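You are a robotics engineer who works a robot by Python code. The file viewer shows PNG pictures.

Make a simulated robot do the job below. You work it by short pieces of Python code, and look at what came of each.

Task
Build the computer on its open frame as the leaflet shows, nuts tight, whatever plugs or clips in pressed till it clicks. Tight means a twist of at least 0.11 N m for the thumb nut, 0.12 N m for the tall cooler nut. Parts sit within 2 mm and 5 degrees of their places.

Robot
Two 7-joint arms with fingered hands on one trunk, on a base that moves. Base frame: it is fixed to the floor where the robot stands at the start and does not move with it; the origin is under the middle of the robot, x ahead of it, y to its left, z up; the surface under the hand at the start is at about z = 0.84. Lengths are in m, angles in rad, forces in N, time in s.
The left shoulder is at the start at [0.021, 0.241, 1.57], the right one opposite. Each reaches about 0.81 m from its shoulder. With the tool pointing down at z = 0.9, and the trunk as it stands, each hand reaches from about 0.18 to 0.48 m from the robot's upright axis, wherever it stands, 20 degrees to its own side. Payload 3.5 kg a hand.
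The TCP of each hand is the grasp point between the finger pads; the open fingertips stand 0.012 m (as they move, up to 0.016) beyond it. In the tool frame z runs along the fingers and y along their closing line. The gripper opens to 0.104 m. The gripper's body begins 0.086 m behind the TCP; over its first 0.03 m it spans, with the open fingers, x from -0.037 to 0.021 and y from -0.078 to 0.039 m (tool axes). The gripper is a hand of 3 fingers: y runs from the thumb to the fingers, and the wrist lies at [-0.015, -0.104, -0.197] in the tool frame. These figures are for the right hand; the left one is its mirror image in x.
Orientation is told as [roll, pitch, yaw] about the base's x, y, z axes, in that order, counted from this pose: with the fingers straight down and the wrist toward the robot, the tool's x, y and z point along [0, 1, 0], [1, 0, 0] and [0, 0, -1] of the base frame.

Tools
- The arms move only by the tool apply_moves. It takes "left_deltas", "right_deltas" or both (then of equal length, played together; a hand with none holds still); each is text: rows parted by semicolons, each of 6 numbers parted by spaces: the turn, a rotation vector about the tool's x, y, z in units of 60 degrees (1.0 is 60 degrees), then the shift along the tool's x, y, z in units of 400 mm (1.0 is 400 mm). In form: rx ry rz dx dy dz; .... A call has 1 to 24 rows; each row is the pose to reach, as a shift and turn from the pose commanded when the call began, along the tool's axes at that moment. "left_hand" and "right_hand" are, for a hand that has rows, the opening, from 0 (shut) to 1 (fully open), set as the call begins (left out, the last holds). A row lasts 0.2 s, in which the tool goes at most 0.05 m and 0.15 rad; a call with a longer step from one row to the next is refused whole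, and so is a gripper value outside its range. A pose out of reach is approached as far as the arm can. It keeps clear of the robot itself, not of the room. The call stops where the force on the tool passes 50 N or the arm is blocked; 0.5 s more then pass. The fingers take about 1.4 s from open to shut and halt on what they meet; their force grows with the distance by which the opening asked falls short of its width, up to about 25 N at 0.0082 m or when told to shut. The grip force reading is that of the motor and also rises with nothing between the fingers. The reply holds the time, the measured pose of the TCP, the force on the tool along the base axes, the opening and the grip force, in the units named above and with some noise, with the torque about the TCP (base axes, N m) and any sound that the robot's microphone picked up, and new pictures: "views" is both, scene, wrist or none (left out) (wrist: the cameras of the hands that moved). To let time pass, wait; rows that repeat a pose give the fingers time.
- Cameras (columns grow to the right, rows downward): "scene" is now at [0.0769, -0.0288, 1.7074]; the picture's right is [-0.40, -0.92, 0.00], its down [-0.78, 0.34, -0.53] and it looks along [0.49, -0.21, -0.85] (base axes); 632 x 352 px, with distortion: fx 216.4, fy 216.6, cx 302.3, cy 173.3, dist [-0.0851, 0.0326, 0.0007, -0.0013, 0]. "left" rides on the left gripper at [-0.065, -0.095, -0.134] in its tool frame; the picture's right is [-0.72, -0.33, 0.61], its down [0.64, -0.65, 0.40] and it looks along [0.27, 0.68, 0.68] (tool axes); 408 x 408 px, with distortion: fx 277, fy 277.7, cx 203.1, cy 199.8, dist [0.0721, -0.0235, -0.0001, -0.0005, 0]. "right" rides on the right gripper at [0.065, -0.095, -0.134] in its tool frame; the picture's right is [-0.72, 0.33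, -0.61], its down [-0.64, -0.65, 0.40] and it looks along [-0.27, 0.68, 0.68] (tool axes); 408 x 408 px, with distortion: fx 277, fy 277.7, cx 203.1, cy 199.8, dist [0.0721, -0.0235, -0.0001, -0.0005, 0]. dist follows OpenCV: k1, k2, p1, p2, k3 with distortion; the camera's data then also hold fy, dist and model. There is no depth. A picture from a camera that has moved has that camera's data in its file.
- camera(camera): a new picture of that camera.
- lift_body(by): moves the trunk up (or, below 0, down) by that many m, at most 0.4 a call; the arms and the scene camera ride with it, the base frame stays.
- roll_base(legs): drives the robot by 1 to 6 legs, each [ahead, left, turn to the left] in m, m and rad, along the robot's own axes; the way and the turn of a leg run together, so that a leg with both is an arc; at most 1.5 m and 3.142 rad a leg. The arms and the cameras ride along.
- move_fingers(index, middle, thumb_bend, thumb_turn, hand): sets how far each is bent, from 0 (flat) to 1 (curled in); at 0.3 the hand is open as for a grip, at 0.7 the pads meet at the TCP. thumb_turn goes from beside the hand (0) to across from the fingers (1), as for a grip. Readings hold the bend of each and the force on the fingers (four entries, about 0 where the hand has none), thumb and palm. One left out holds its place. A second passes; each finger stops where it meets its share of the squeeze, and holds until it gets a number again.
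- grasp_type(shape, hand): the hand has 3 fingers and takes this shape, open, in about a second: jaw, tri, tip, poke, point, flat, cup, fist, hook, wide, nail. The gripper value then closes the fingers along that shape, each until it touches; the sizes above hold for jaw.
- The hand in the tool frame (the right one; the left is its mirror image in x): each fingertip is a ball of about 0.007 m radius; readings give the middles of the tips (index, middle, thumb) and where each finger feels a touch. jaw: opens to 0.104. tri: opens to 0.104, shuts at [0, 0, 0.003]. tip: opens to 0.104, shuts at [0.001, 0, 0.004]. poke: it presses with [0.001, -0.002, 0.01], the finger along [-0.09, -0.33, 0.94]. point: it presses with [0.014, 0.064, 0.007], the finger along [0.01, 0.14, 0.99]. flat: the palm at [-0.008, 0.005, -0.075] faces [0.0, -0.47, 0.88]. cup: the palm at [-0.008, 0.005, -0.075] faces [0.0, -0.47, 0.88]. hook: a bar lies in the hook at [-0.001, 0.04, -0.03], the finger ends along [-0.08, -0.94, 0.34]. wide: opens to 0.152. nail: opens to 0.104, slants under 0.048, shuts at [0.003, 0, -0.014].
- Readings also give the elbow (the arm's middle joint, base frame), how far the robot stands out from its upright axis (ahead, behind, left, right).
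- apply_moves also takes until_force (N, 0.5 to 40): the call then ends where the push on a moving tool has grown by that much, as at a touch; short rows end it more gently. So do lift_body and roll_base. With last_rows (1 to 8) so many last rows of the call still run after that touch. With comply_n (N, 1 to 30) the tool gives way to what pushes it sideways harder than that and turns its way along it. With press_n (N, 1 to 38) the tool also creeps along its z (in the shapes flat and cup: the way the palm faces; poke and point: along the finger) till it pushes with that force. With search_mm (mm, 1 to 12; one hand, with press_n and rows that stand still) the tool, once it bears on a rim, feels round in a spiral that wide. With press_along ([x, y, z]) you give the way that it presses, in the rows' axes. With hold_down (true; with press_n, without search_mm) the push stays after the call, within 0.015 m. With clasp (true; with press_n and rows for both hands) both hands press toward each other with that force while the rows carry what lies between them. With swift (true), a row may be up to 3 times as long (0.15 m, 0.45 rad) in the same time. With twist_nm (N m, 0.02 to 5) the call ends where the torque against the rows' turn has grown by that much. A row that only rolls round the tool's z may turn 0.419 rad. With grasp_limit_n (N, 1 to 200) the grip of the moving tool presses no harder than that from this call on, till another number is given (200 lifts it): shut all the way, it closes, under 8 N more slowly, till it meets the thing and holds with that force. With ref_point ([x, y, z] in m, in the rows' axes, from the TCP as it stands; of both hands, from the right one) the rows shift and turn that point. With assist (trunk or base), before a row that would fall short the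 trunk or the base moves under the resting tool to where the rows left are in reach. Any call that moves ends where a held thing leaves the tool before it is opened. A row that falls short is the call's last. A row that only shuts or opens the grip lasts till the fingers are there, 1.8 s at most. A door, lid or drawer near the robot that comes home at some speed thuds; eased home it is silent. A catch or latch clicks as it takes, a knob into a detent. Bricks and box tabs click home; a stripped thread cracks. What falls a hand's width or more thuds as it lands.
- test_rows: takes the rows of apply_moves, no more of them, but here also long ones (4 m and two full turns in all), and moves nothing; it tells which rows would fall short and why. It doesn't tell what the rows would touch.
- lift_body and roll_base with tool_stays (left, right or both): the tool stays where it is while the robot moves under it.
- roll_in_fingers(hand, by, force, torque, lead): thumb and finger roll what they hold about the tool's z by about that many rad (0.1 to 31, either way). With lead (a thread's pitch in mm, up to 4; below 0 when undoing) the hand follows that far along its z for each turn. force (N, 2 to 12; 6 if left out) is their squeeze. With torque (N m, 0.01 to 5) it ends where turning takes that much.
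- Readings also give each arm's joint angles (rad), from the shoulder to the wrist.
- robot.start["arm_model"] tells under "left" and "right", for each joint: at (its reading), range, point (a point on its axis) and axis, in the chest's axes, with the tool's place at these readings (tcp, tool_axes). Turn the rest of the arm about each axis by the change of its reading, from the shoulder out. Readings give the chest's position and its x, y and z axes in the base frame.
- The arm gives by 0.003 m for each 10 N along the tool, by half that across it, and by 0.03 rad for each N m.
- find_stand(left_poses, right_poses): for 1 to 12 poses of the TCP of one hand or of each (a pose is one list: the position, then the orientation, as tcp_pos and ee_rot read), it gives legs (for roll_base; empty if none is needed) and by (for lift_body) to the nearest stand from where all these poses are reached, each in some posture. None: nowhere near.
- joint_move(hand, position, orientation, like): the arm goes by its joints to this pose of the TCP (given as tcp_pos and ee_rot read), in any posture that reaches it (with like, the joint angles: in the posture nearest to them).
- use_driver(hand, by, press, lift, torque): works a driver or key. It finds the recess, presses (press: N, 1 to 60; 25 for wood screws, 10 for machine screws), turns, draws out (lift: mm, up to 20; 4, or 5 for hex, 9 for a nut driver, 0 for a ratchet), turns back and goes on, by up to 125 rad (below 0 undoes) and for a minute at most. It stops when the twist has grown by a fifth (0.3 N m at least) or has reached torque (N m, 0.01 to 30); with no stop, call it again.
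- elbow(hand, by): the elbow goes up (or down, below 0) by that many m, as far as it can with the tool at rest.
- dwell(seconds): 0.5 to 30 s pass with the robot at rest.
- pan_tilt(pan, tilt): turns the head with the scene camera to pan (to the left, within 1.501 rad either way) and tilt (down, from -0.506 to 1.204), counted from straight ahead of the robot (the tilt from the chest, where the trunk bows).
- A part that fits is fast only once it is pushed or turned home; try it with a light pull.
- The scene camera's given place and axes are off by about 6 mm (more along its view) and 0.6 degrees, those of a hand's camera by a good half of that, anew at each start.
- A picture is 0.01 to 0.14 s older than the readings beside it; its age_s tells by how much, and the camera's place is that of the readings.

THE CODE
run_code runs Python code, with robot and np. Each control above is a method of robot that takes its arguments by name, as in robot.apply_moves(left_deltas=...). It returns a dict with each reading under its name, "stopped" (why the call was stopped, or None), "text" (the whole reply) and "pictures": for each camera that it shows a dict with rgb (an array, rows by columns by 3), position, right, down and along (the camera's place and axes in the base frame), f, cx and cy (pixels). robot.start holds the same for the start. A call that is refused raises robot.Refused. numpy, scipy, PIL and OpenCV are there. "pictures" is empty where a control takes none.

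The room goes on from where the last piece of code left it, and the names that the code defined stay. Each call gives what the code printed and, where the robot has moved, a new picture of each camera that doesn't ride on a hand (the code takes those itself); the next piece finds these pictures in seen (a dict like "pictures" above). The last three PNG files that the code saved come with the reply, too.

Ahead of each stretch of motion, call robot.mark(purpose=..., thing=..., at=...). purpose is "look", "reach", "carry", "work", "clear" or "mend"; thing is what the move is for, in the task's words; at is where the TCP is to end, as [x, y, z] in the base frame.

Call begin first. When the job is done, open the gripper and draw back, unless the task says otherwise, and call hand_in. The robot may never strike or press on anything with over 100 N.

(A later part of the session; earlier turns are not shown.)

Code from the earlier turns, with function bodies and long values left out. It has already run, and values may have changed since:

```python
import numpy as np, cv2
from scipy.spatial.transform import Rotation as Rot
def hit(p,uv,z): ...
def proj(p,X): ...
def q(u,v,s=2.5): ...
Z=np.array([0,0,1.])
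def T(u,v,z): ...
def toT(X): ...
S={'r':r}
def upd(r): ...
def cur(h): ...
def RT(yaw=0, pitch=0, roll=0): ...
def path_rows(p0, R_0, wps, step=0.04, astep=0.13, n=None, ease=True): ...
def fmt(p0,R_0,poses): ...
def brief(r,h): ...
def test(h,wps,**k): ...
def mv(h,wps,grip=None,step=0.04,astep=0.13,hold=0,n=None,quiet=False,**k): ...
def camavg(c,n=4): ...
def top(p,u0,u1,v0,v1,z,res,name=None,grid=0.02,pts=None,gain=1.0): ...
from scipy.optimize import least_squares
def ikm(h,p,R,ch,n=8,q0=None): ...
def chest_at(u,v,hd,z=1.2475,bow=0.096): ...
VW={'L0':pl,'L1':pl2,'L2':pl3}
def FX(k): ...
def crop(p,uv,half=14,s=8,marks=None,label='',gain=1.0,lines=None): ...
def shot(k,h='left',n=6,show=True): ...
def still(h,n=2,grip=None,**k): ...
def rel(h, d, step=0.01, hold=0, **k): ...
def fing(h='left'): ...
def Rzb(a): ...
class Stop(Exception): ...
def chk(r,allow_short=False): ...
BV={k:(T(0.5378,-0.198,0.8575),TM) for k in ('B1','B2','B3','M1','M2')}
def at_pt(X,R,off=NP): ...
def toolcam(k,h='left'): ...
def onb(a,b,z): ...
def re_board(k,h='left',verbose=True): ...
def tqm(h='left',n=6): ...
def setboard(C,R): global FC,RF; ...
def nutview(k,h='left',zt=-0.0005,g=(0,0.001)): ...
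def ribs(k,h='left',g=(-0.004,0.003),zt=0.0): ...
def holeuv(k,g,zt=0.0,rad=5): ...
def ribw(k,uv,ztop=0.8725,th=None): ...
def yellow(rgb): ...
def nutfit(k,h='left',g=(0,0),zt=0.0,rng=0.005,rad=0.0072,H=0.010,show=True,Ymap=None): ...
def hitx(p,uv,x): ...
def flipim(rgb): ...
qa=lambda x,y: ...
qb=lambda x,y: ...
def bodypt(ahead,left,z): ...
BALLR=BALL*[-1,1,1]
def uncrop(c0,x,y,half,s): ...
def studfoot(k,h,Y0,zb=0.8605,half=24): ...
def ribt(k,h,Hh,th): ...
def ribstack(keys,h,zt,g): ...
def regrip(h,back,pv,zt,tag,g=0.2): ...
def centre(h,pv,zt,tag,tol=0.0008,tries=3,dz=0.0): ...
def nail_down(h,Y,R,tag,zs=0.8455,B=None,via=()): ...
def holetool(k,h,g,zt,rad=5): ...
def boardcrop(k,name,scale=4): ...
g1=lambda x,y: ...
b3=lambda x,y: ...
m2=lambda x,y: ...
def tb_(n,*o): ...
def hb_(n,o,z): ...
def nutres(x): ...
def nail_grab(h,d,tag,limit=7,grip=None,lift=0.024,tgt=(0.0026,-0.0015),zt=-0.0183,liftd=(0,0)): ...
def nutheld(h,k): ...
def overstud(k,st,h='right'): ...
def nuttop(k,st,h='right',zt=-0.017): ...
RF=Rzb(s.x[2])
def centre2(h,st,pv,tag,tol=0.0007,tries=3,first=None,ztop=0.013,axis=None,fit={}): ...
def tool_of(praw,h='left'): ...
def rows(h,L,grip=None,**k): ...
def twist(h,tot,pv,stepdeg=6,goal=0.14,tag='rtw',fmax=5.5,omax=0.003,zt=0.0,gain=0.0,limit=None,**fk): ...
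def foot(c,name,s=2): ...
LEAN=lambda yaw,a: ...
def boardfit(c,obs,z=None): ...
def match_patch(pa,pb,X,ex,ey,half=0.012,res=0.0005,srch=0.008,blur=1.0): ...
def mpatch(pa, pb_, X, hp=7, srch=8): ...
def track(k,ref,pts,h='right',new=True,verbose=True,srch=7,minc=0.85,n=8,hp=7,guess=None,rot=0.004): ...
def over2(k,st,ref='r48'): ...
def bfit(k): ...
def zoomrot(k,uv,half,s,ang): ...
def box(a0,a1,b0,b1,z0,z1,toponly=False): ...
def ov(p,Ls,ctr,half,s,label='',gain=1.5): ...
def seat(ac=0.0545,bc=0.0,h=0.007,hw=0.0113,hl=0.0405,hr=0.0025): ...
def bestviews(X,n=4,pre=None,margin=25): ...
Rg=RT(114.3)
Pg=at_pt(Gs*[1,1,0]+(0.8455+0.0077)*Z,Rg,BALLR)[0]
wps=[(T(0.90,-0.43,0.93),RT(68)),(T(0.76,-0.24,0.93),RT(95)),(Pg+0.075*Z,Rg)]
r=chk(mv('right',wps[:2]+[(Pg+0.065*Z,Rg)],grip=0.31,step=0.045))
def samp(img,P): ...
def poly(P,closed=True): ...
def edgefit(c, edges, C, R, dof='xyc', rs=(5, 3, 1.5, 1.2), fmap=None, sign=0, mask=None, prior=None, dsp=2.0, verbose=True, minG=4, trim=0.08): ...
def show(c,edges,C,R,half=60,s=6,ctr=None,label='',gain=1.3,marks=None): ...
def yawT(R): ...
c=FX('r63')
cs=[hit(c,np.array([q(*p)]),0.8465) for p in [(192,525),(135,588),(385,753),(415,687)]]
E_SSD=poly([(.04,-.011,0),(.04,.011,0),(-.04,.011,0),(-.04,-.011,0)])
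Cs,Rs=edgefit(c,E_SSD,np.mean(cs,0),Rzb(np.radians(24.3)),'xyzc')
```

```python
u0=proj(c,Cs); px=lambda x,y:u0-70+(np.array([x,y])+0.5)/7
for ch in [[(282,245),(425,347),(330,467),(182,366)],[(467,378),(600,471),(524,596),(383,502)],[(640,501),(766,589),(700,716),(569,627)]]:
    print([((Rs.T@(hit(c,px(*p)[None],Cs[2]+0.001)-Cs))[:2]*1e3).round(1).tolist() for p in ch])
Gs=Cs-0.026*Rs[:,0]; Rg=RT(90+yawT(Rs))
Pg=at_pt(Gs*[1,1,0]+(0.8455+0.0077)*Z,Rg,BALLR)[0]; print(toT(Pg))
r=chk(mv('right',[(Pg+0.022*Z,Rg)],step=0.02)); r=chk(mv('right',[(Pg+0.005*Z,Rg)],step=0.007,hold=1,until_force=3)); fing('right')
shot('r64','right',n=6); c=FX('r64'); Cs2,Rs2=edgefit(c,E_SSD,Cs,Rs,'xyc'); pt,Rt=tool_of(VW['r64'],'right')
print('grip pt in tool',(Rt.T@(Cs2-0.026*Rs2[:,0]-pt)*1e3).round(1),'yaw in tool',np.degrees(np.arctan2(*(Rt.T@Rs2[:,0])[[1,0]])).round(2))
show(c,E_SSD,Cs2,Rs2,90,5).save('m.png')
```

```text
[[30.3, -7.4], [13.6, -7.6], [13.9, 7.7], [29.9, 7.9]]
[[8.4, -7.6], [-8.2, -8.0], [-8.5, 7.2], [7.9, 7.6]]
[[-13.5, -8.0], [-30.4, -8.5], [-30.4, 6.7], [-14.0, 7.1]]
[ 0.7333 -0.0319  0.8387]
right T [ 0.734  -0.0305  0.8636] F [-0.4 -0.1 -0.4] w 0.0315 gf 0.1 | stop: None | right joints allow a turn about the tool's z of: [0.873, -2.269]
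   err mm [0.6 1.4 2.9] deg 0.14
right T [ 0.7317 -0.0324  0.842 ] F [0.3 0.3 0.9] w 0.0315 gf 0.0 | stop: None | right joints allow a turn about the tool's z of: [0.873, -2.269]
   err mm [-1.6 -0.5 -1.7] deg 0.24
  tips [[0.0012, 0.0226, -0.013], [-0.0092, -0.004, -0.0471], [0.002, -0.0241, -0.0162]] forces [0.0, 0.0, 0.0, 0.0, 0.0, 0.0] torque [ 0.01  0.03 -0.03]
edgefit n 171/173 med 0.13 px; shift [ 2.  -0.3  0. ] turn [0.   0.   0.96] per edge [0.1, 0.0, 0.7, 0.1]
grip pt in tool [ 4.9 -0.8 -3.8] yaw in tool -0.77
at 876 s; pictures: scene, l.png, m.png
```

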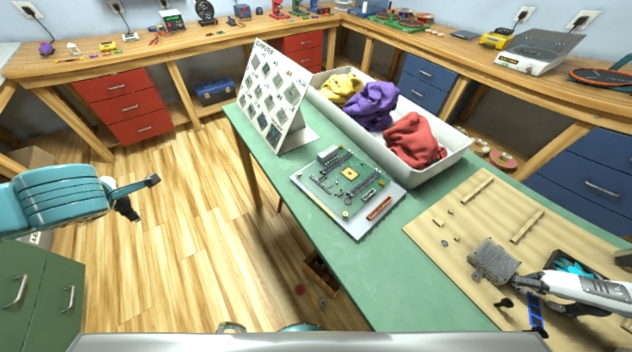

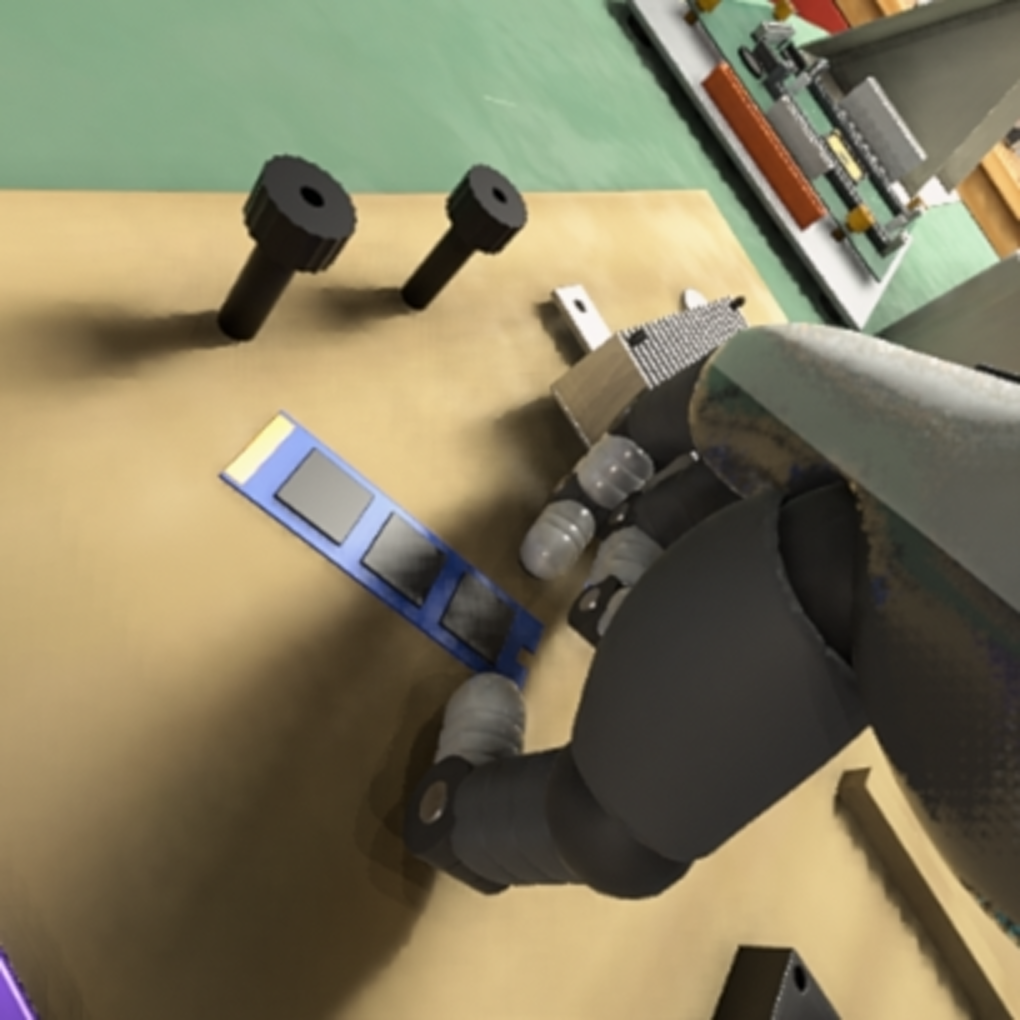

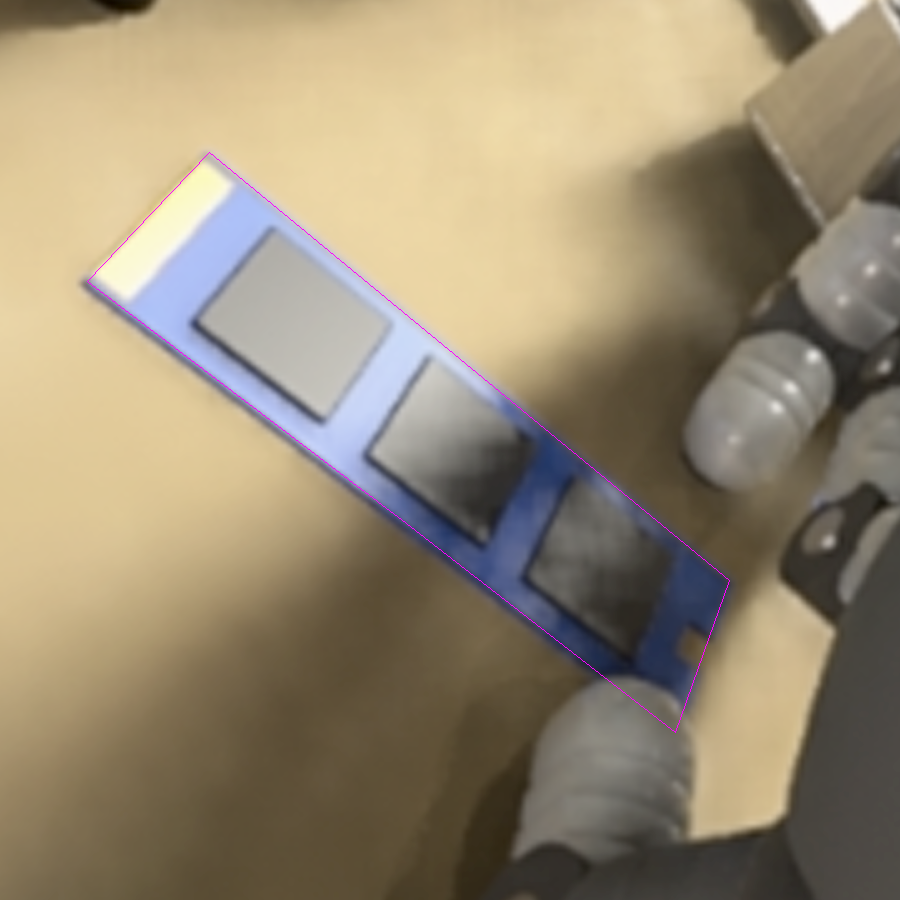

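```python
r=rows('right',[(0,0,0,0.0012,0,0.001),(0,0,0,0.0024,0,0.002)]+[(0,0,0,0.0024,0,0.002)]*4,press_n=3); fing('right')
r=still('right',7,grip=0.0,grasp_limit_n=5,press_n=3); fing('right'); print(r.get('right_touch'))
shot('r65','right',n=4,show=False)
r=chk(rel('right',(0,0,0.016),step=0.008,hold=1)); fing('right')
shot('r66','right',n=6); print([l for l in r['text'].split('\n') if 'touch' in l])
```

```text
right T [ 0.7353 -0.032   0.84  ] F [-0.7 -0.5  4.2] w 0.0328 gf 0.1 | stop: None | right joints allow a turn about the tool's z of: [0.873, -2.269]
  tips [[0.0024, 0.0226, -0.014], [-0.0092, -0.004, -0.0471], [0.002, -0.0241, -0.0162]] forces [3.2, 0.0, 0.0, 0.0, 0.0, 0.1] torque [-0.05 -0.01 -0.04]
right T [ 0.7347 -0.0313  0.8391] F [-0.7  0.1  2.7] w 0.0182 gf 5.3 | stop: None | right joints allow a turn about the tool's z of: [0.873, -2.269]
  tips [[0.0028, 0.0161, -0.0142], [-0.0089, -0.0046, -0.0556], [0.0015, -0.0171, -0.0144]] forces [7.4, 0.0, 0.1, 0.0, 5.9, 0.1] torque [-0.04 -0.03  0.02]
[[0.0001, 0.0115, -0.0081], None, [-0.0008, -0.0123, -0.0075]]
right T [ 0.7345 -0.0308  0.8556] F [ 0.2  0.5 -0.6] w 0.0178 gf 5.2 | stop: None | right joints allow a turn about the tool's z of: [0.873, -2.269]
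  tips [[0.0028, 0.0161, -0.0142], [-0.0088, -0.0036, -0.0566], [0.0034, -0.0166, -0.0145]] forces [4.7, 0.0, 0.0, 0.0, 4.6, 0.0] torque [0.03 0.   0.04]
['right_touch: [[-0.0017, 0.0106, -0.0082], -, [-0.0005, -0.0107, -0.0081]]']
at 880 s; pictures: scene, l.png
```

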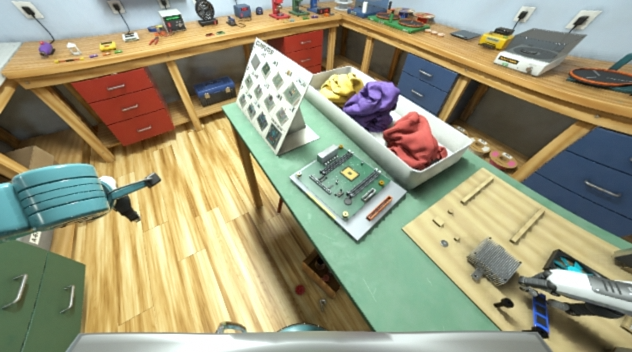

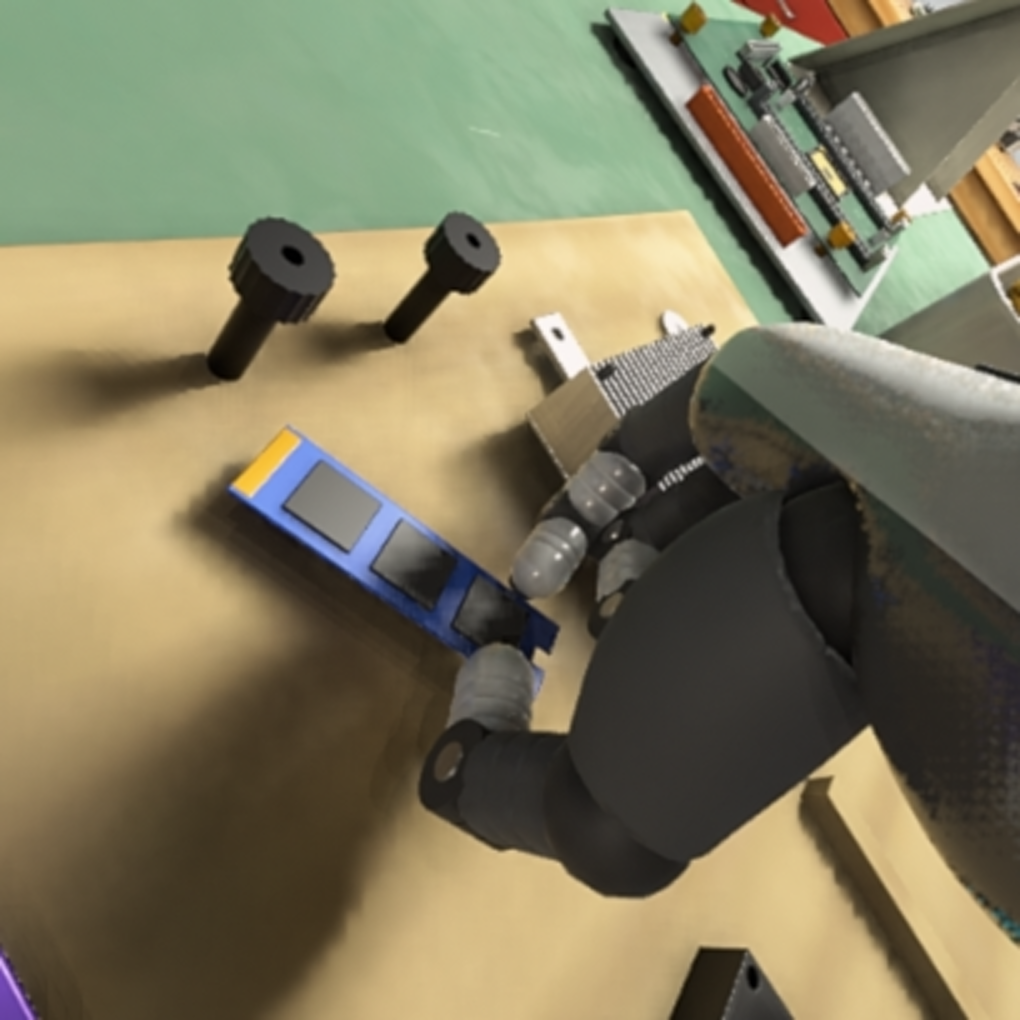

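```python
def rectE(x0,x1,y0,y1,z): return poly([(x0,y0,z),(x1,y0,z),(x1,y1,z),(x0,y1,z)])
A_=lambda *p:np.array(p,float)
E_SSDh=[(A_(.04,-.011,0),A_(.04,.011,0)),(A_(.04,.011,-.0008),A_(-.015,.011,-.0008)),(A_(-.04,-.003,0),A_(-.04,-.011,0)),(A_(-.018,-.011,0),A_(.04,-.011,0)),(A_(-.04,-.011,0),A_(-.033,-.011,0))]+rectE(.0138,.0302,-.0077,.0077,.001)+rectE(-.0082,.0082,-.0077,.0077,.001)
def held(k,h,E,C0,R0_,dof='xyzabc',half=80,s=6,**kw):
    pc=toolcam(k,h); C,R=edgefit(pc,E,C0,R0_,dof,**kw)
    print('  in tool',(C*1e3).round(1),'axes',R.round(3).T.tolist()); show(pc,E,C,R,half,s).save('m.png'); return C,R
Rflip=np.diag([1.,-1,-1])
HS=held('r66','right',E_SSDh,A_(0.028,0,-0.0085),Rflip,rs=(6,4,2,1.5,1.2))
HS0=held('r65','right',E_SSDh,A_(0.028,0,-0.0085),Rflip,rs=(6,4,2,1.5,1.2))
HS=held('r66','right',E_SSDh,*HS)
```

```text
edgefit n 195/232 med 0.18 px; shift [ 0.7  0.7 -1.8] turn [13.45  3.92  0.8 ] per edge [-0.0, -0.0, 0.2, 0.1, 0.0, -0.5, 0.0, None, 0.8, -0.6, 0.6, -0.0, 0.1]
  in tool [28.7 -0.7 -6.7] axes [[0.998, -0.022, 0.066], [-0.006, -0.972, -0.233], [0.069, 0.232, -0.97]]
edgefit n 232/232 med 0.23 px; shift [ 0.4  1.8 -0.5] turn [2.07 0.59 0.5 ] per edge [-0.1, -0.1, 0.0, -0.1, -0.0, 0.3, 0.6, 0.6, 0.9, 0.2, 0.9, 0.5, 0.0]
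  in tool [28.4 -1.8 -8. ] axes [[1.0, -0.009, 0.01], [-0.009, -0.999, -0.036], [0.01, 0.036, -0.999]]
edgefit n 185/222 med 0.17 px; shift [-0.  -0.2 -0.2] turn [ 0.08 -0.01  0.08] per edge [0.0, -0.0, 0.3, 0.1, -0.1, -0.5, 0.0, None, 0.8, -0.5, 0.6, -0.1, 0.2]
  in tool [28.7 -0.6 -6.5] axes [[0.998, -0.023, 0.066], [-0.007, -0.972, -0.234], [0.069, 0.233, -0.97]]
at 880 s; pictures: m.png
```

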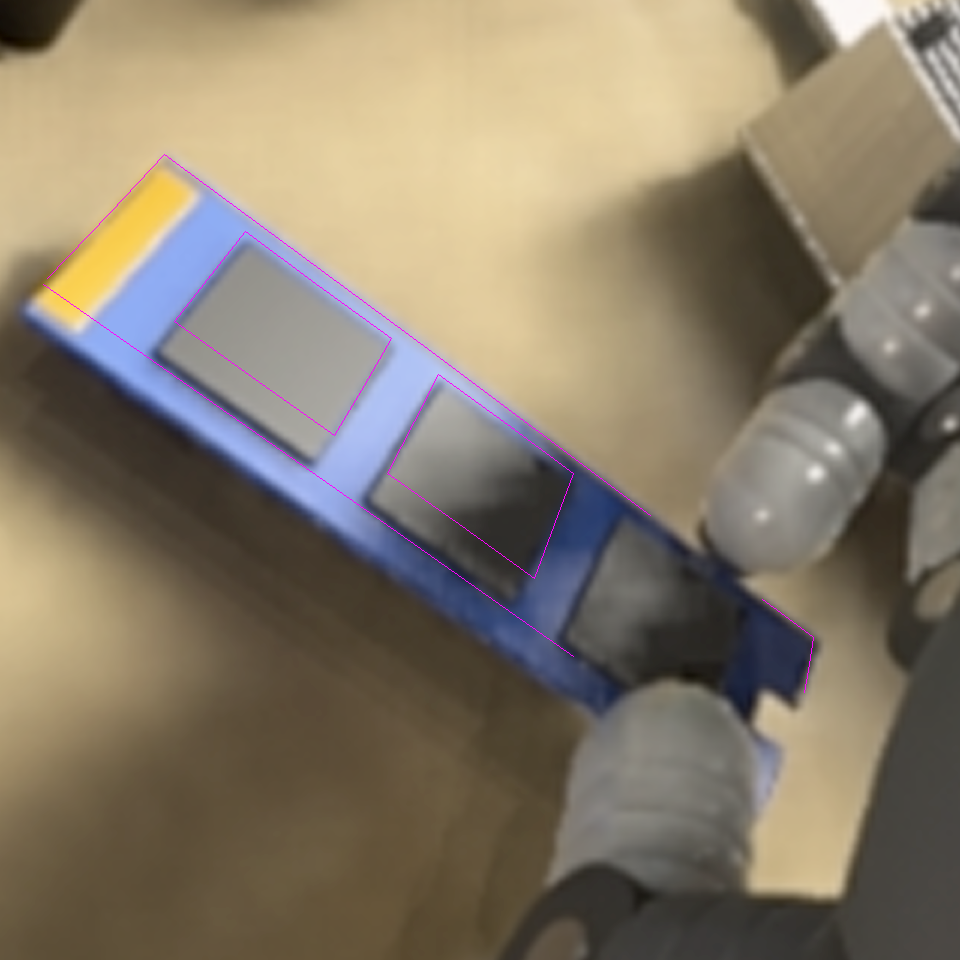

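```python
def pnp(c,obs,C,R,dof='xyzabc',prior=None):
    idx=['xyzabc'.index(d) for d in dof]; M=np.array([o[0] for o in obs],float); UV=np.array([o[1] for o in obs],float)
    def pose(y):
        x=np.zeros(6); x[idx]=y; return C+R@x[:3],R@Rot.from_rotvec(x[3:]).as_matrix()
    def f(y):
        C1,R1=pose(y); e=(proj(c,C1+M@R1.T)-UV).ravel(); return e if prior is None else np.r_[e,y/np.array(prior)]
    o=least_squares(f,np.zeros(len(idx)),x_scale=[0.001 if i<3 else 0.02 for i in idx]); print('pnp res',o.fun[:2*len(M)].round(1)); return pose(o.x)
def cpx(c,X,half,s):
    u0=proj(c,X); return lambda x,y:u0-half+(np.array([x,y])+0.5)/s
pc=toolcam('r66','right'); P_=cpx(pc,HS[0],80,6)
obs=[((.04,-.011,0),P_(165,154)),((.04,.011,0),P_(27,305)),((-.04,-.011,0),P_(815,642)),((.0302,.0077,.001),P_(160,350)),((.0138,.0077,.001),P_(314,458)),((-.0082,.0077,.001),P_(514,598)),((-.0138,.0077,.001),P_(566,637))]
HS=pnp(pc,obs,A_(0.028,0,-0.0085),Rflip)
E_SSDh=[(A_(.04,-.011,0),A_(.04,.011,0)),(A_(.04,.011,-.0008),A_(-.015,.011,-.0008)),(A_(-.04,-.003,0),A_(-.04,-.011,0)),(A_(-.018,-.011,0),A_(.04,-.011,0)),(A_(-.04,-.011,0),A_(-.033,-.011,0))]+rectE(.0139,.0300,-.0075,.0075,.0008)+rectE(-.008,.008,-.0075,.0075,.0008)
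HS=held('r66','right',E_SSDh,*HS,rs=(1.5,1.2))
```

```text
pnp res [ 0.   0.1  0.3  0.2  0.  -0.1 -0.6 -0.6  0.4  0.2  0.3  0.5 -0.4 -0.2]
edgefit n 209/226 med 0.15 px; shift [ 0.3 -0.4 -0.5] turn [-1.93  1.34 -1.07] per edge [0.1, -0.1, 0.0, -0.1, -0.1, 0.7, -0.0, 0.3, 0.7, 0.7, 0.1, 0.2, 1.2]
  in tool [28.8 -1.2 -4.8] axes [[0.996, -0.006, 0.085], [-0.004, -1.0, -0.024], [0.085, 0.024, -0.996]]
at 880 s; pictures: m.png
```

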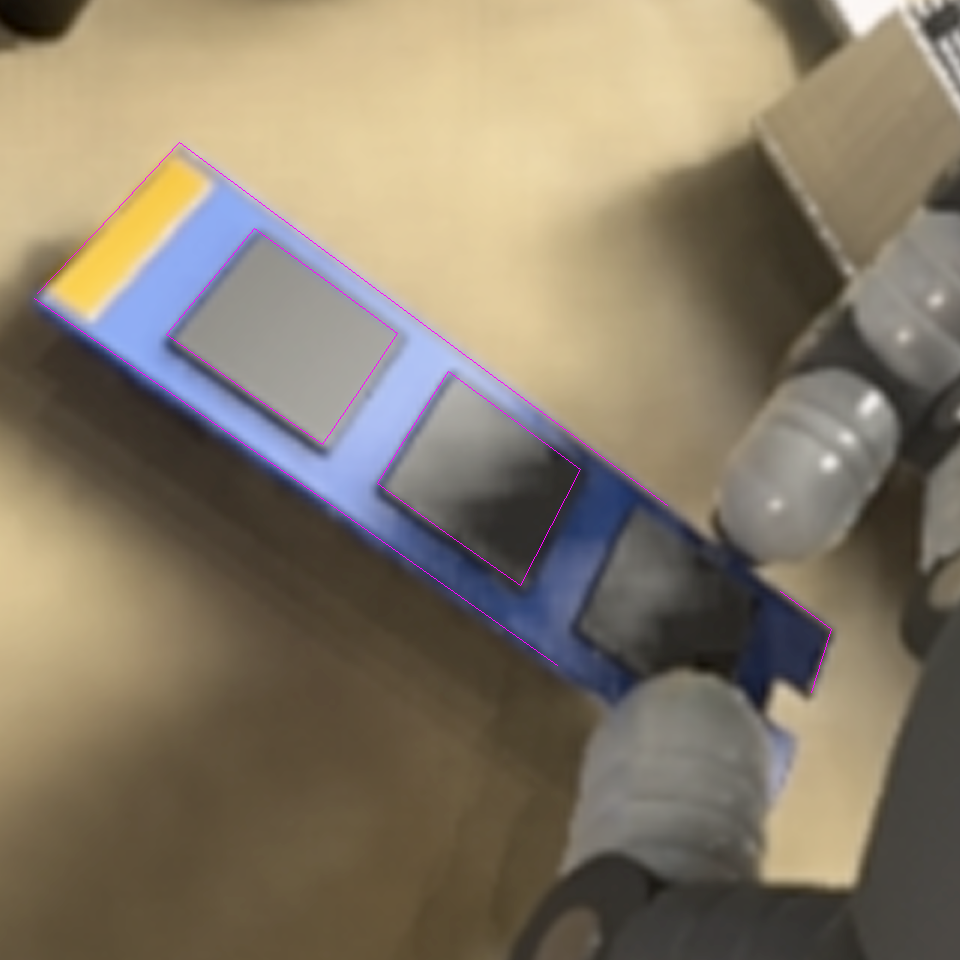

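```python
C,R=BV['r62']; print(toT(C),yawT(R)); YB=yawT(RF); print(YB)
p,R=cur('right')
Rp=RT(YB); Pp=at_pt(onb(0.0545,0.027,0.010),Rp,A_(0.002,-0.001,-0.008))[0]; print(toT(Pp))
wps=[(p-0.008*Rs[:,0]+0.065*Z,R),(T(0.76,-0.24,0.93),RT(90)),(T(0.87,-0.44,0.93),RT(45)),(Pp+0.04*Z,Rp)]
r=test('right',wps,step=0.045); r=test('right',wps+[(Pp-0.005*Z,Rp)],step=0.045)
```

```text
[ 0.8933 -0.5404  0.8611] 8.587264074195302
8.56912104834355
[ 0.9442 -0.5042  0.8634]
test right 18 every row is in reach
right fingertips at the last pose, as now bent (base frame): [[0.703, -0.791, 0.916], [0.725, -0.783, 0.959], [0.736, -0.797, 0.917]]
test right 19 every row is in reach
right fingertips at the last pose, as now bent (base frame): [[0.703, -0.791, 0.871], [0.724, -0.783, 0.914], [0.736, -0.797, 0.872]]
at 880 s; pictures: scene
```

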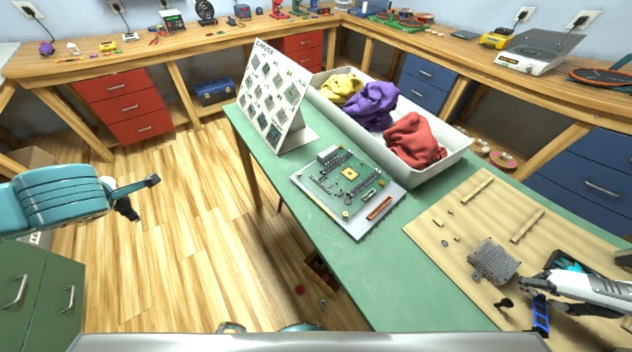

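```python
from scipy.ndimage import gaussian_filter1d
def spath(p0,R_0,wps,step=0.035,astep=0.11,ramp=3,nmax=24,rnd=0.02):
    # dense path with rounded corners, eased at both ends
    d=path_rows(p0,R_0,wps,step/20,astep/20); d=[(p0,R_0)]+d
    P=np.array([x[0] for x in d]); Q=Rot.from_matrix([x[1] for x in d]).as_quat()
    for i in range(1,len(Q)):
        if Q[i]@Q[i-1]<0: Q[i]*=-1
    sg=rnd/step*20*0.6; m=min(len(P)-1,int(4*sg)+1)
    ext=lambda A:np.r_[2*A[0]-A[m:0:-1],A,2*A[-1]-A[-2:-m-2:-1]]
    if len(wps)>1 and sg>0: P=gaussian_filter1d(ext(P),sg,axis=0)[m:-m]; Q=gaussian_filter1d(ext(Q),sg,axis=0)[m:-m]
    L=(len(P)-1)/20; N=min(nmax,int(np.ceil(L+ramp-1)))
    w=np.minimum(1,np.minimum(np.arange(1,N+1),np.arange(N,0,-1))/ramp); s=np.cumsum(w)/w.sum()*(len(P)-1)
    out=[(P[int(round(i))],Rot.from_quat(Q[int(round(i))]).as_matrix()) for i in s]; out[-1]=wps[-1]; return out
def mvs(h,wps,grip=None,step=0.04,astep=0.12,ramp=3,hold=0,dry=False,rnd=0.02,**k):
    p0,R_0=cur(h); ps_=spath(p0,R_0,wps,step,astep,ramp,24-hold,rnd)+[wps[-1]]*hold
    al=[(p0,R_0)]+ps_; ms=max(np.linalg.norm(a[0]-b[0]) for a,b in zip(al,al[1:])); ma=max(Rot.from_matrix(a[1].T@b[1]).magnitude() for a,b in zip(al,al[1:]))
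    a={h+'_deltas':fmt(p0,R_0,ps_)}
    t=robot.test_rows(**a)['text'].split('\n')[0]
    if dry or 'every row is in reach' not in t or ms>0.05 or ma>0.15:
        print('rows',len(ps_),'max step %.3f %.3f'%(ms,ma),t)
        if dry: return 'every row is in reach' in t
        raise Stop('not moved')
    if grip is not None: a[h+'_hand']=grip
    r=upd(robot.apply_moves(**a,**k)); brief(r,h); p,R=cur(h); print('   err mm',(toT(p-wps[-1][0])*1000).round(1),'deg',np.degrees(Rot.from_matrix(R.T@wps[-1][1]).magnitude()).round(2))
    return r
robot.mark(purpose='carry',thing='SSD',at=list(Pp))
r=chk(mvs('right',wps,step=0.03,astep=0.1)); fing('right'); print(r['right_joint angles'])
shot('r67','right',n=8)
```

```text
right T [ 0.8811 -0.4491  0.9247] F [0.2 0.4 0.9] w 0.0049 gf 0.0 | stop: stopped in row 20 (right hand): the held thing left the tool; the commanded pose is now the measured one | right joints allow a turn about the tool's z of: [1.745, -1.047] / stopped in row 20 (right hand): the held thing left the tool; the commanded pose is now the measured one
   err mm [-63.1  55.1  21.3] deg 30.14
Traceback (most recent call last):
  File "code273", line 27, in <module>
    r=chk(mvs('right',wps,step=0.03,astep=0.1)); fing('right'); print(r['right_joint angles'])
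  File "code64", line 4, in chk
    if r['stopped'] or (not allow_short and 'out of reach' in r['text']): raise Stop(str(r['stopped']))
                                                                          ^^^^^^^^^^^^^^^^^^^^^^^^^^^^^
Stop: stopped in row 20 (right hand): the held thing left the tool; the commanded pose is now the measured one
at 884 s; pictures: scene
```

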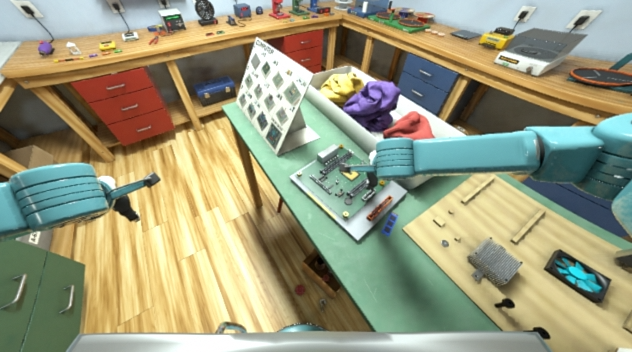

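```python
print([l for l in S['r']['text'].split('\n') if 'sound' in l or 'heard' in l], S['r']['right_joint angles'])
shot('r67','right',n=6)
cs_=camavg('scene',8); VW['s67']=cs_; c=FX('s67')
crop(c,np.array([385,215]),45,10,gain=1.2).save('m.png')
```

```text
[] [1.583, 0.693, -1.885, 1.993, 0.698, -1.395, 1.845]
at 884 s; pictures: l.png, m.png
```

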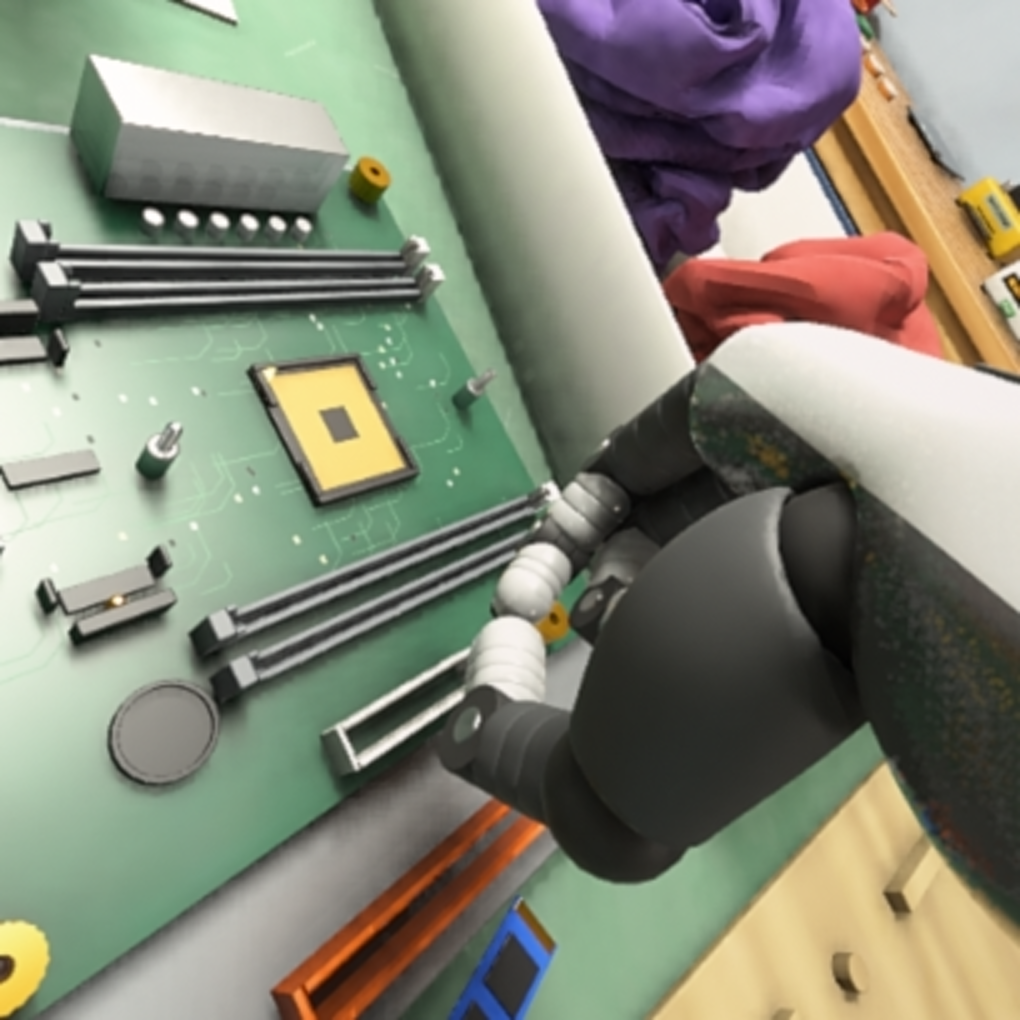

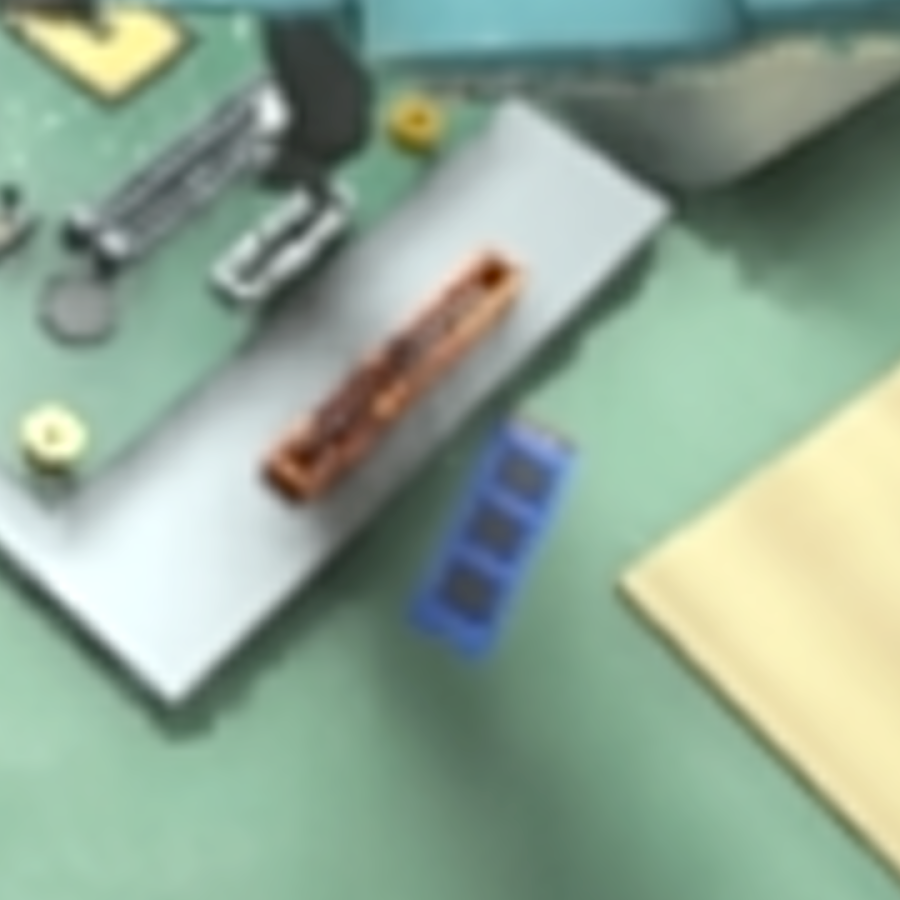

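```python
c=FX('r67'); zS=0.8405
g1,g2,e1,e2=[hit(c,np.array([q(*p)]),zS) for p in [(520,898),(557,945),(449,1018),(523,1018)]]
d=(g1-e1)/np.linalg.norm(g1-e1)+(g2-e2)/np.linalg.norm(g2-e2); d/=np.linalg.norm(d); Cs=(g1+g2)/2-0.04*d; Rs=Rzb(np.arctan2(*toT(d)[[1,0]]))
print(toT(g1),toT(g2),np.linalg.norm(g1-g2),toT(Cs),yawT(Rs))
Cs,Rs=edgefit(c,E_SSD,Cs,Rs,'xyc',rs=(2,1.5)); print(toT(Cs),yawT(Rs))
c2=FX('s67'); C2,R2_=edgefit(c2,E_SSD,Cs,Rs,'xyc',rs=(3,2,1.5),dsp=1); print(toT(C2),yawT(R2_))
pb,tb,Rtb,o=re_board('r67','right'); C,R=BV['r67']; print(toT(C),yawT(R))
print('ssd in board',R.T@(Cs-C),[ (R.T@(Cs+Rs@np.array(x)-C)).round(4) for x in [(.04,-.011,0),(.04,.011,0),(-.04,-.011,0),(-.04,.011,0)]])
top(c,0.82,0.98,-0.44,-0.28,0.85,0.00025,'a.png')
top(c2,0.82,0.98,-0.44,-0.28,0.85,0.00025,'b.png')
yp=yawT(Rs)+90
for b in [(1.299,-0.1287,58),(1.299,-0.1287,30),(1.299,-0.1287,0),(1.28,-0.18,20),(1.28,-0.18,-10)]:
    ch=chest_at(*b)
    for h in ('right','left'):
        out=[]
        for nm,(p,R_) in {'pick':(Cs,RT(yp)),'mid':(T(0.92,-0.43,0.9),RT((yp+9)/2)),'set':(onb(.0545,0,0.005),RT(9)),'pick2':(Cs,RT(yp+180)),'set2':(onb(.0545,0,0.005),RT(189))}.items():
            o=ikm(h,p,R_,ch); out.append('%s %.0f/%.2f j%d'%(nm,o[1]*1e3,o[2].min(),o[2].argmin()))
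        print(b,h,' | '.join(out))
```

```text
[ 0.8366 -0.3718  0.8405] [ 0.8282 -0.3527  0.8405] 0.02081803503330035 [ 0.8694 -0.3472  0.8405] -157.80212474261208
edgefit n 59/160 med 0.14 px; shift [0.  0.7 0. ] turn [ 0.    0.   -0.68] per edge [-0.0, 0.0, None, 0.1]
[ 0.8697 -0.3478  0.8405] -158.47936701738155
edgefit n 45/62 med 0.38 px; shift [9.6 7.2 0. ] turn [ 0.    0.   10.47] per edge [-0.4, 0.1, -0.2, -0.1]
[ 0.8634 -0.3579  0.8405] -148.0093509802041
board: shift [-1.  -0.8  1.4] turn [0.85 1.04 0.16] n 25/31 rms 0.29
[ 0.8934 -0.5405  0.8616] 8.741466672021037
ssd in board [ 0.0062  0.1937 -0.0244] [array([-0.0353,  0.1956, -0.025 ]), array([-0.0304,  0.1741, -0.0246]), array([ 0.0427,  0.2133, -0.0241]), array([ 0.0476,  0.1918, -0.0237])]
(1.299, -0.1287, 58) right pick 25/0.00 j1 | mid 6/0.00 j1 | set 0/0.19 j1 | pick2 0/0.61 j3 | set2 6/0.26 j3
(1.299, -0.1287, 58) left pick 166/0.01 j1 | mid 0/0.31 j1 | set 0/0.48 j1 | pick2 464/0.00 j1 | set2 247/0.00 j1
(1.299, -0.1287, 30) right pick 59/0.00 j1 | mid 69/0.00 j1 | set 204/0.00 j1 | pick2 0/0.78 j1 | set2 206/0.07 j1
(1.299, -0.1287, 30) left pick 0/0.60 j1 | mid 0/0.77 j3 | set 0/0.69 j3 | pick2 94/0.00 j1 | set2 0/0.13 j5
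(1.299, -0.1287, 0) right pick 530/0.00 j1 | mid 501/0.00 j1 | set 584/0.00 j1 | pick2 237/0.00 j1 | set2 1085/0.00 j5
(1.299, -0.1287, 0) left pick 0/0.76 j3 | mid 0/0.29 j3 | set 0/0.28 j3 | pick2 0/0.01 j5 | set2 0/0.34 j5
(1.28, -0.18, 20) right pick 61/0.00 j1 | mid 83/0.00 j1 | set 188/0.00 j1 | pick2 0/0.71 j1 | set2 311/0.00 j1
(1.28, -0.18, 20) left pick 0/0.85 j1 | mid 0/0.45 j3 | set 0/0.38 j3 | pick2 51/0.00 j1 | set2 0/0.32 j5
(1.28, -0.18, -10) right pick 489/0.00 j1 | mid 454/0.00 j1 | set 522/0.00 j1 | pick2 108/0.00 j1 | set2 1170/0.00 j1
(1.28, -0.18, -10) left pick 0/0.50 j3 | mid 0/0.05 j3 | set 0/0.08 j3 | pick2 0/0.33 j5 | set2 0/0.46 j5
at 884 s; pictures: a.png, b.png
```

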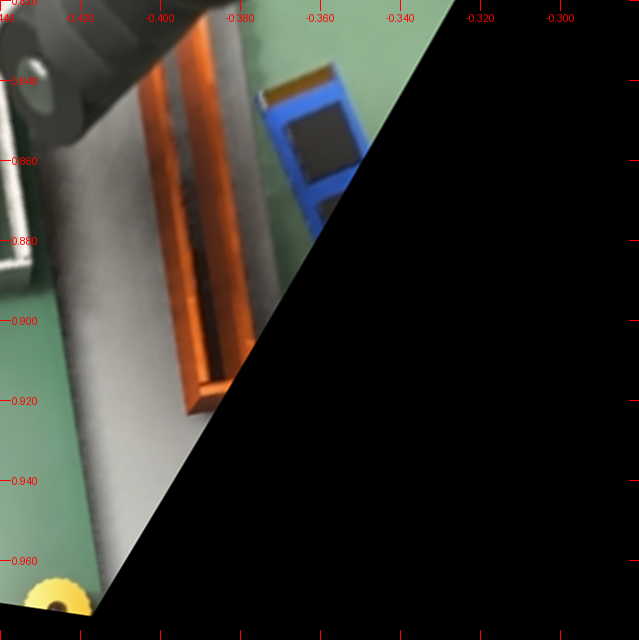

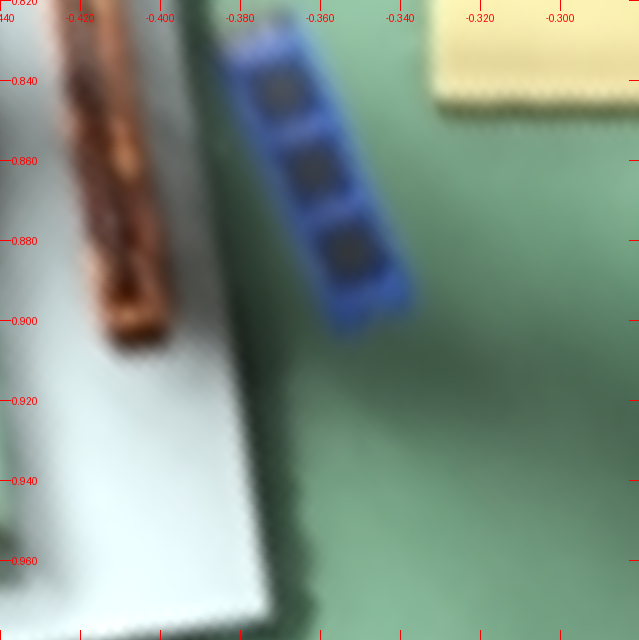

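```python
C,R=BV['r67']; setboard(C,R)
y0=yawT(Rs)+180; print(y0)
Pd=Cs*[1,1,0]+0.8527*Z; Tg=T(0.93,-0.30,0.8527)
print(mvs('right',[(Pd+0.03*Z,RT(y0)),(Pd,RT(y0)),(Tg,RT(y0+90)),(Tg+0.02*Z,RT(y0+90)),(Tg+0.02*Z,RT(y0)),(Tg-0.02*Z,RT(y0))],dry=True,step=0.05,astep=0.15))
```

```text
board now [ 0.8934 -0.5405  0.8614] yaw 8.74
21.52063298261845
rows 24 max step 0.052 0.172 every row is in reach
True
at 884 s; pictures: scene
```

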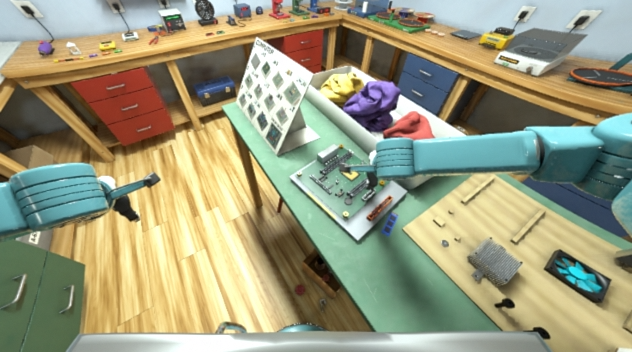

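```python
robot.mark(purpose='mend',thing='SSD',at=list(Pd))
r=upd(robot.grasp_type(shape='tip',hand='right'))
r=chk(mvs('right',[(Pd+0.06*Z,RT(y0)),(Pd+0.02*Z,RT(y0))],grip=0.29,step=0.03,hold=2)); fing('right')
shot('r68','right',n=6); c=FX('r68'); Cs,Rs=edgefit(c,E_SSD,Cs,Rs,'xyc',rs=(5,3,2,1.5)); print(toT(Cs),yawT(Rs)); show(c,E_SSD,Cs,Rs,80,5).save('m.png')
```

```text
right T [ 0.8716 -0.3515  0.8742] F [-1.   0.9 -1. ] w 0.03 gf 0.0 | stop: None | right joints allow a turn about the tool's z of: [1.047, -1.396]
   err mm [ 1.9 -3.7  1.5] deg 0.34
  tips [[-0.0002, 0.022, 0.0039], [-0.0093, -0.0043, -0.0468], [0.0005, -0.023, 0.0031]] forces [0.0, 0.0, 0.0, 0.0, 0.1, 0.1] torque [-0.   -0.02  0.  ]
edgefit n 127/141 med 0.27 px; shift [-1.9 -1.   0. ] turn [0.   0.   0.84] per edge [1.3, 0.1, 0.0, 0.5]
[ 0.8711 -0.3461  0.8405] -157.6426654231745
at 887 s; pictures: scene, l.png, m.png
```

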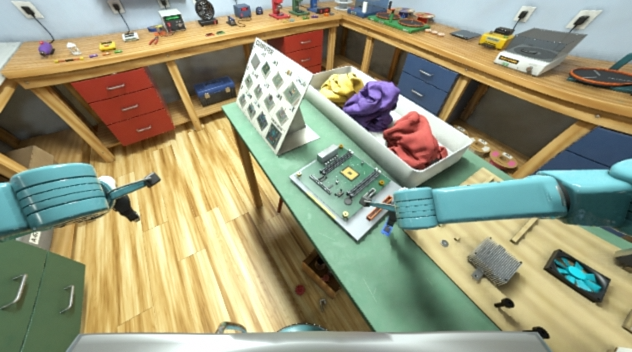

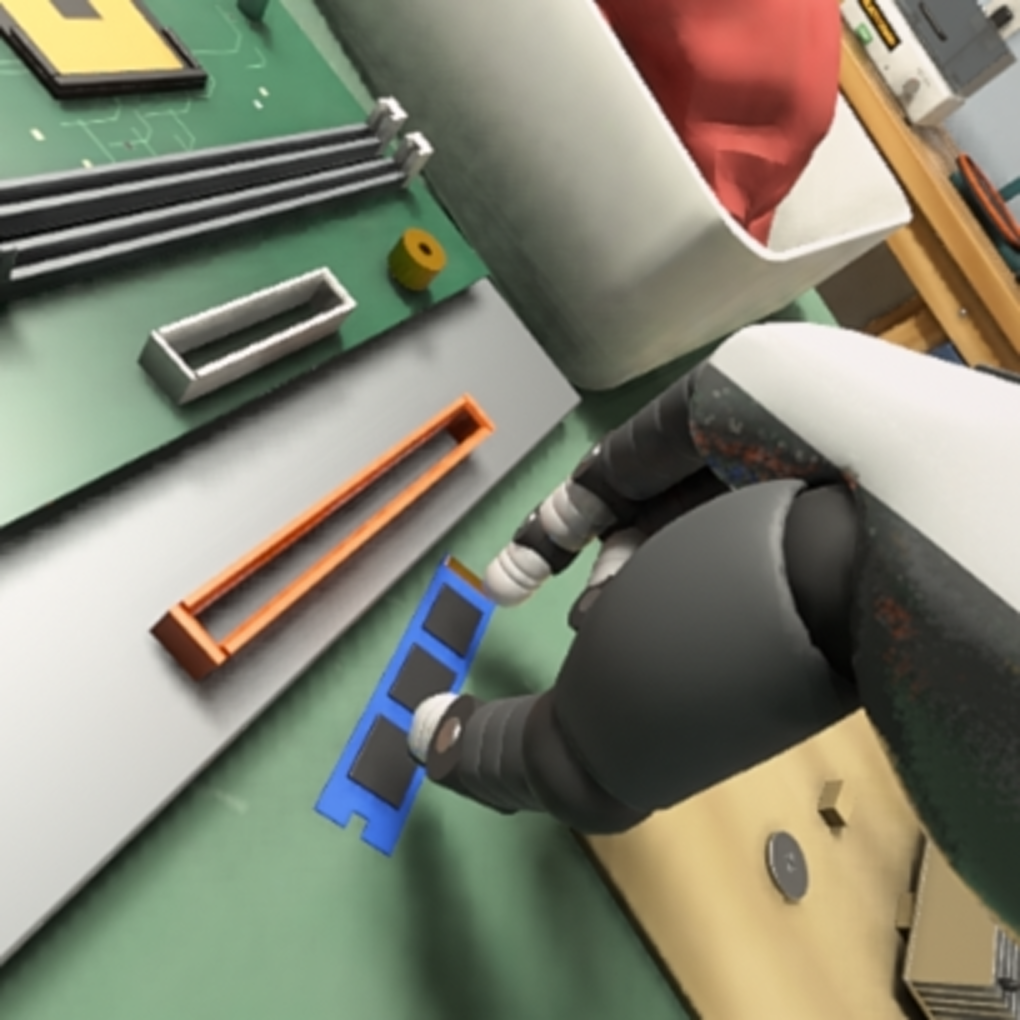

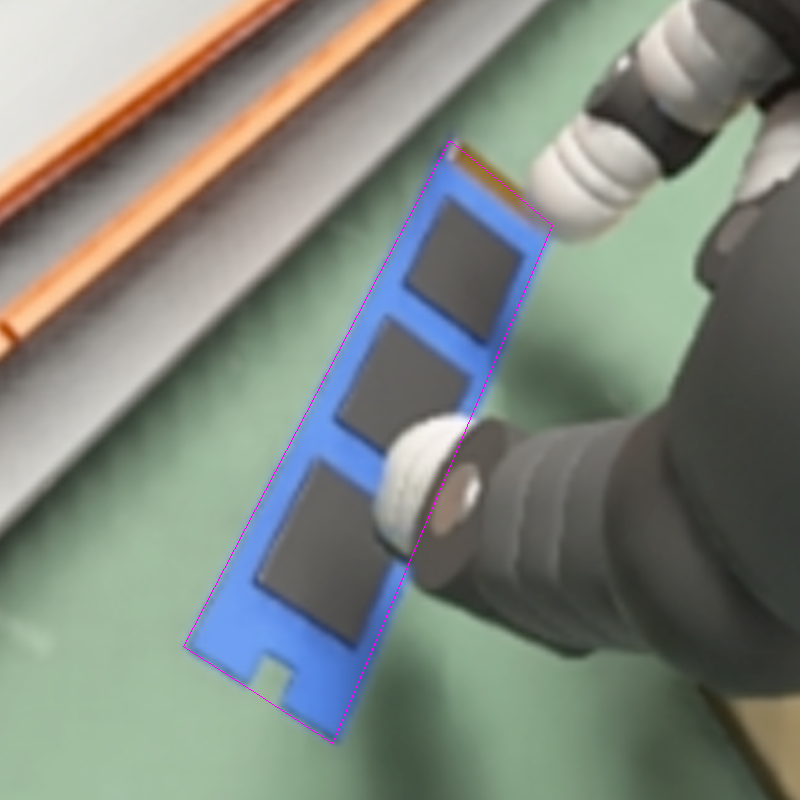

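```python
y0=yawT(Rs)+180; tl=Rot.from_rotvec([np.radians(-1.1),0,0]).as_matrix()
Pd=Cs*[1,1,0]+0.8527*Z
r=chk(mv('right',[(Pd+0.006*Z,RT(y0)@tl),(Pd-0.004*Z,RT(y0)@tl)],step=0.005,until_force=2.5),allow_short=True) if False else mv('right',[(Pd+0.006*Z,RT(y0)@tl),(Pd-0.004*Z,RT(y0)@tl)],step=0.005,until_force=2.5); fing('right'); print(r.get('right_touch'))
r=still('right',3,press_n=4); fing('right'); print(r.get('right_touch'))
shot('r69','right',n=4)
```

```text
right T [ 0.8704 -0.3445  0.8544] F [-0.3  0.8  0.5] w 0.03 gf 0.0 | stop: stopped in row 6 (right hand): the force on the tool changed by as much as was asked; the commanded pose now lies on the row's line, as far along as the tool got | right joints allow a turn about the tool's z of: [1.222, -1.396] / stopped in row 6 (right hand): the force on the tool changed by as much as was asked; the commanded pose now lies on the row's line, as far along as the tool got
   err mm [-0.7  1.6  5.7] deg 0.63
  tips [[-0.0002, 0.022, 0.0039], [-0.0093, -0.0043, -0.0468], [0.0005, -0.023, 0.0031]] forces [0.0, 0.0, 0.0, 0.1, 0.5, 0.1] torque [ 0.01 -0.04  0.03]
[None, None, [0.0048, -0.0259, 0.0119]]
right T [ 0.8703 -0.3449  0.8543] F [-0.1  0.5  5.4] w 0.0301 gf 0.1 | stop: None | right joints allow a turn about the tool's z of: [1.222, -1.396]
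  tips [[-0.0002, 0.022, 0.0039], [-0.0093, -0.0043, -0.0468], [0.0005, -0.023, 0.0031]] forces [0.1, 0.1, 0.0, 0.1, 5.3, 0.0] torque [ 0.01 -0.14  0.03]
[None, None, [0.0039, -0.0262, 0.0122]]
at 890 s; pictures: scene, l.png
```

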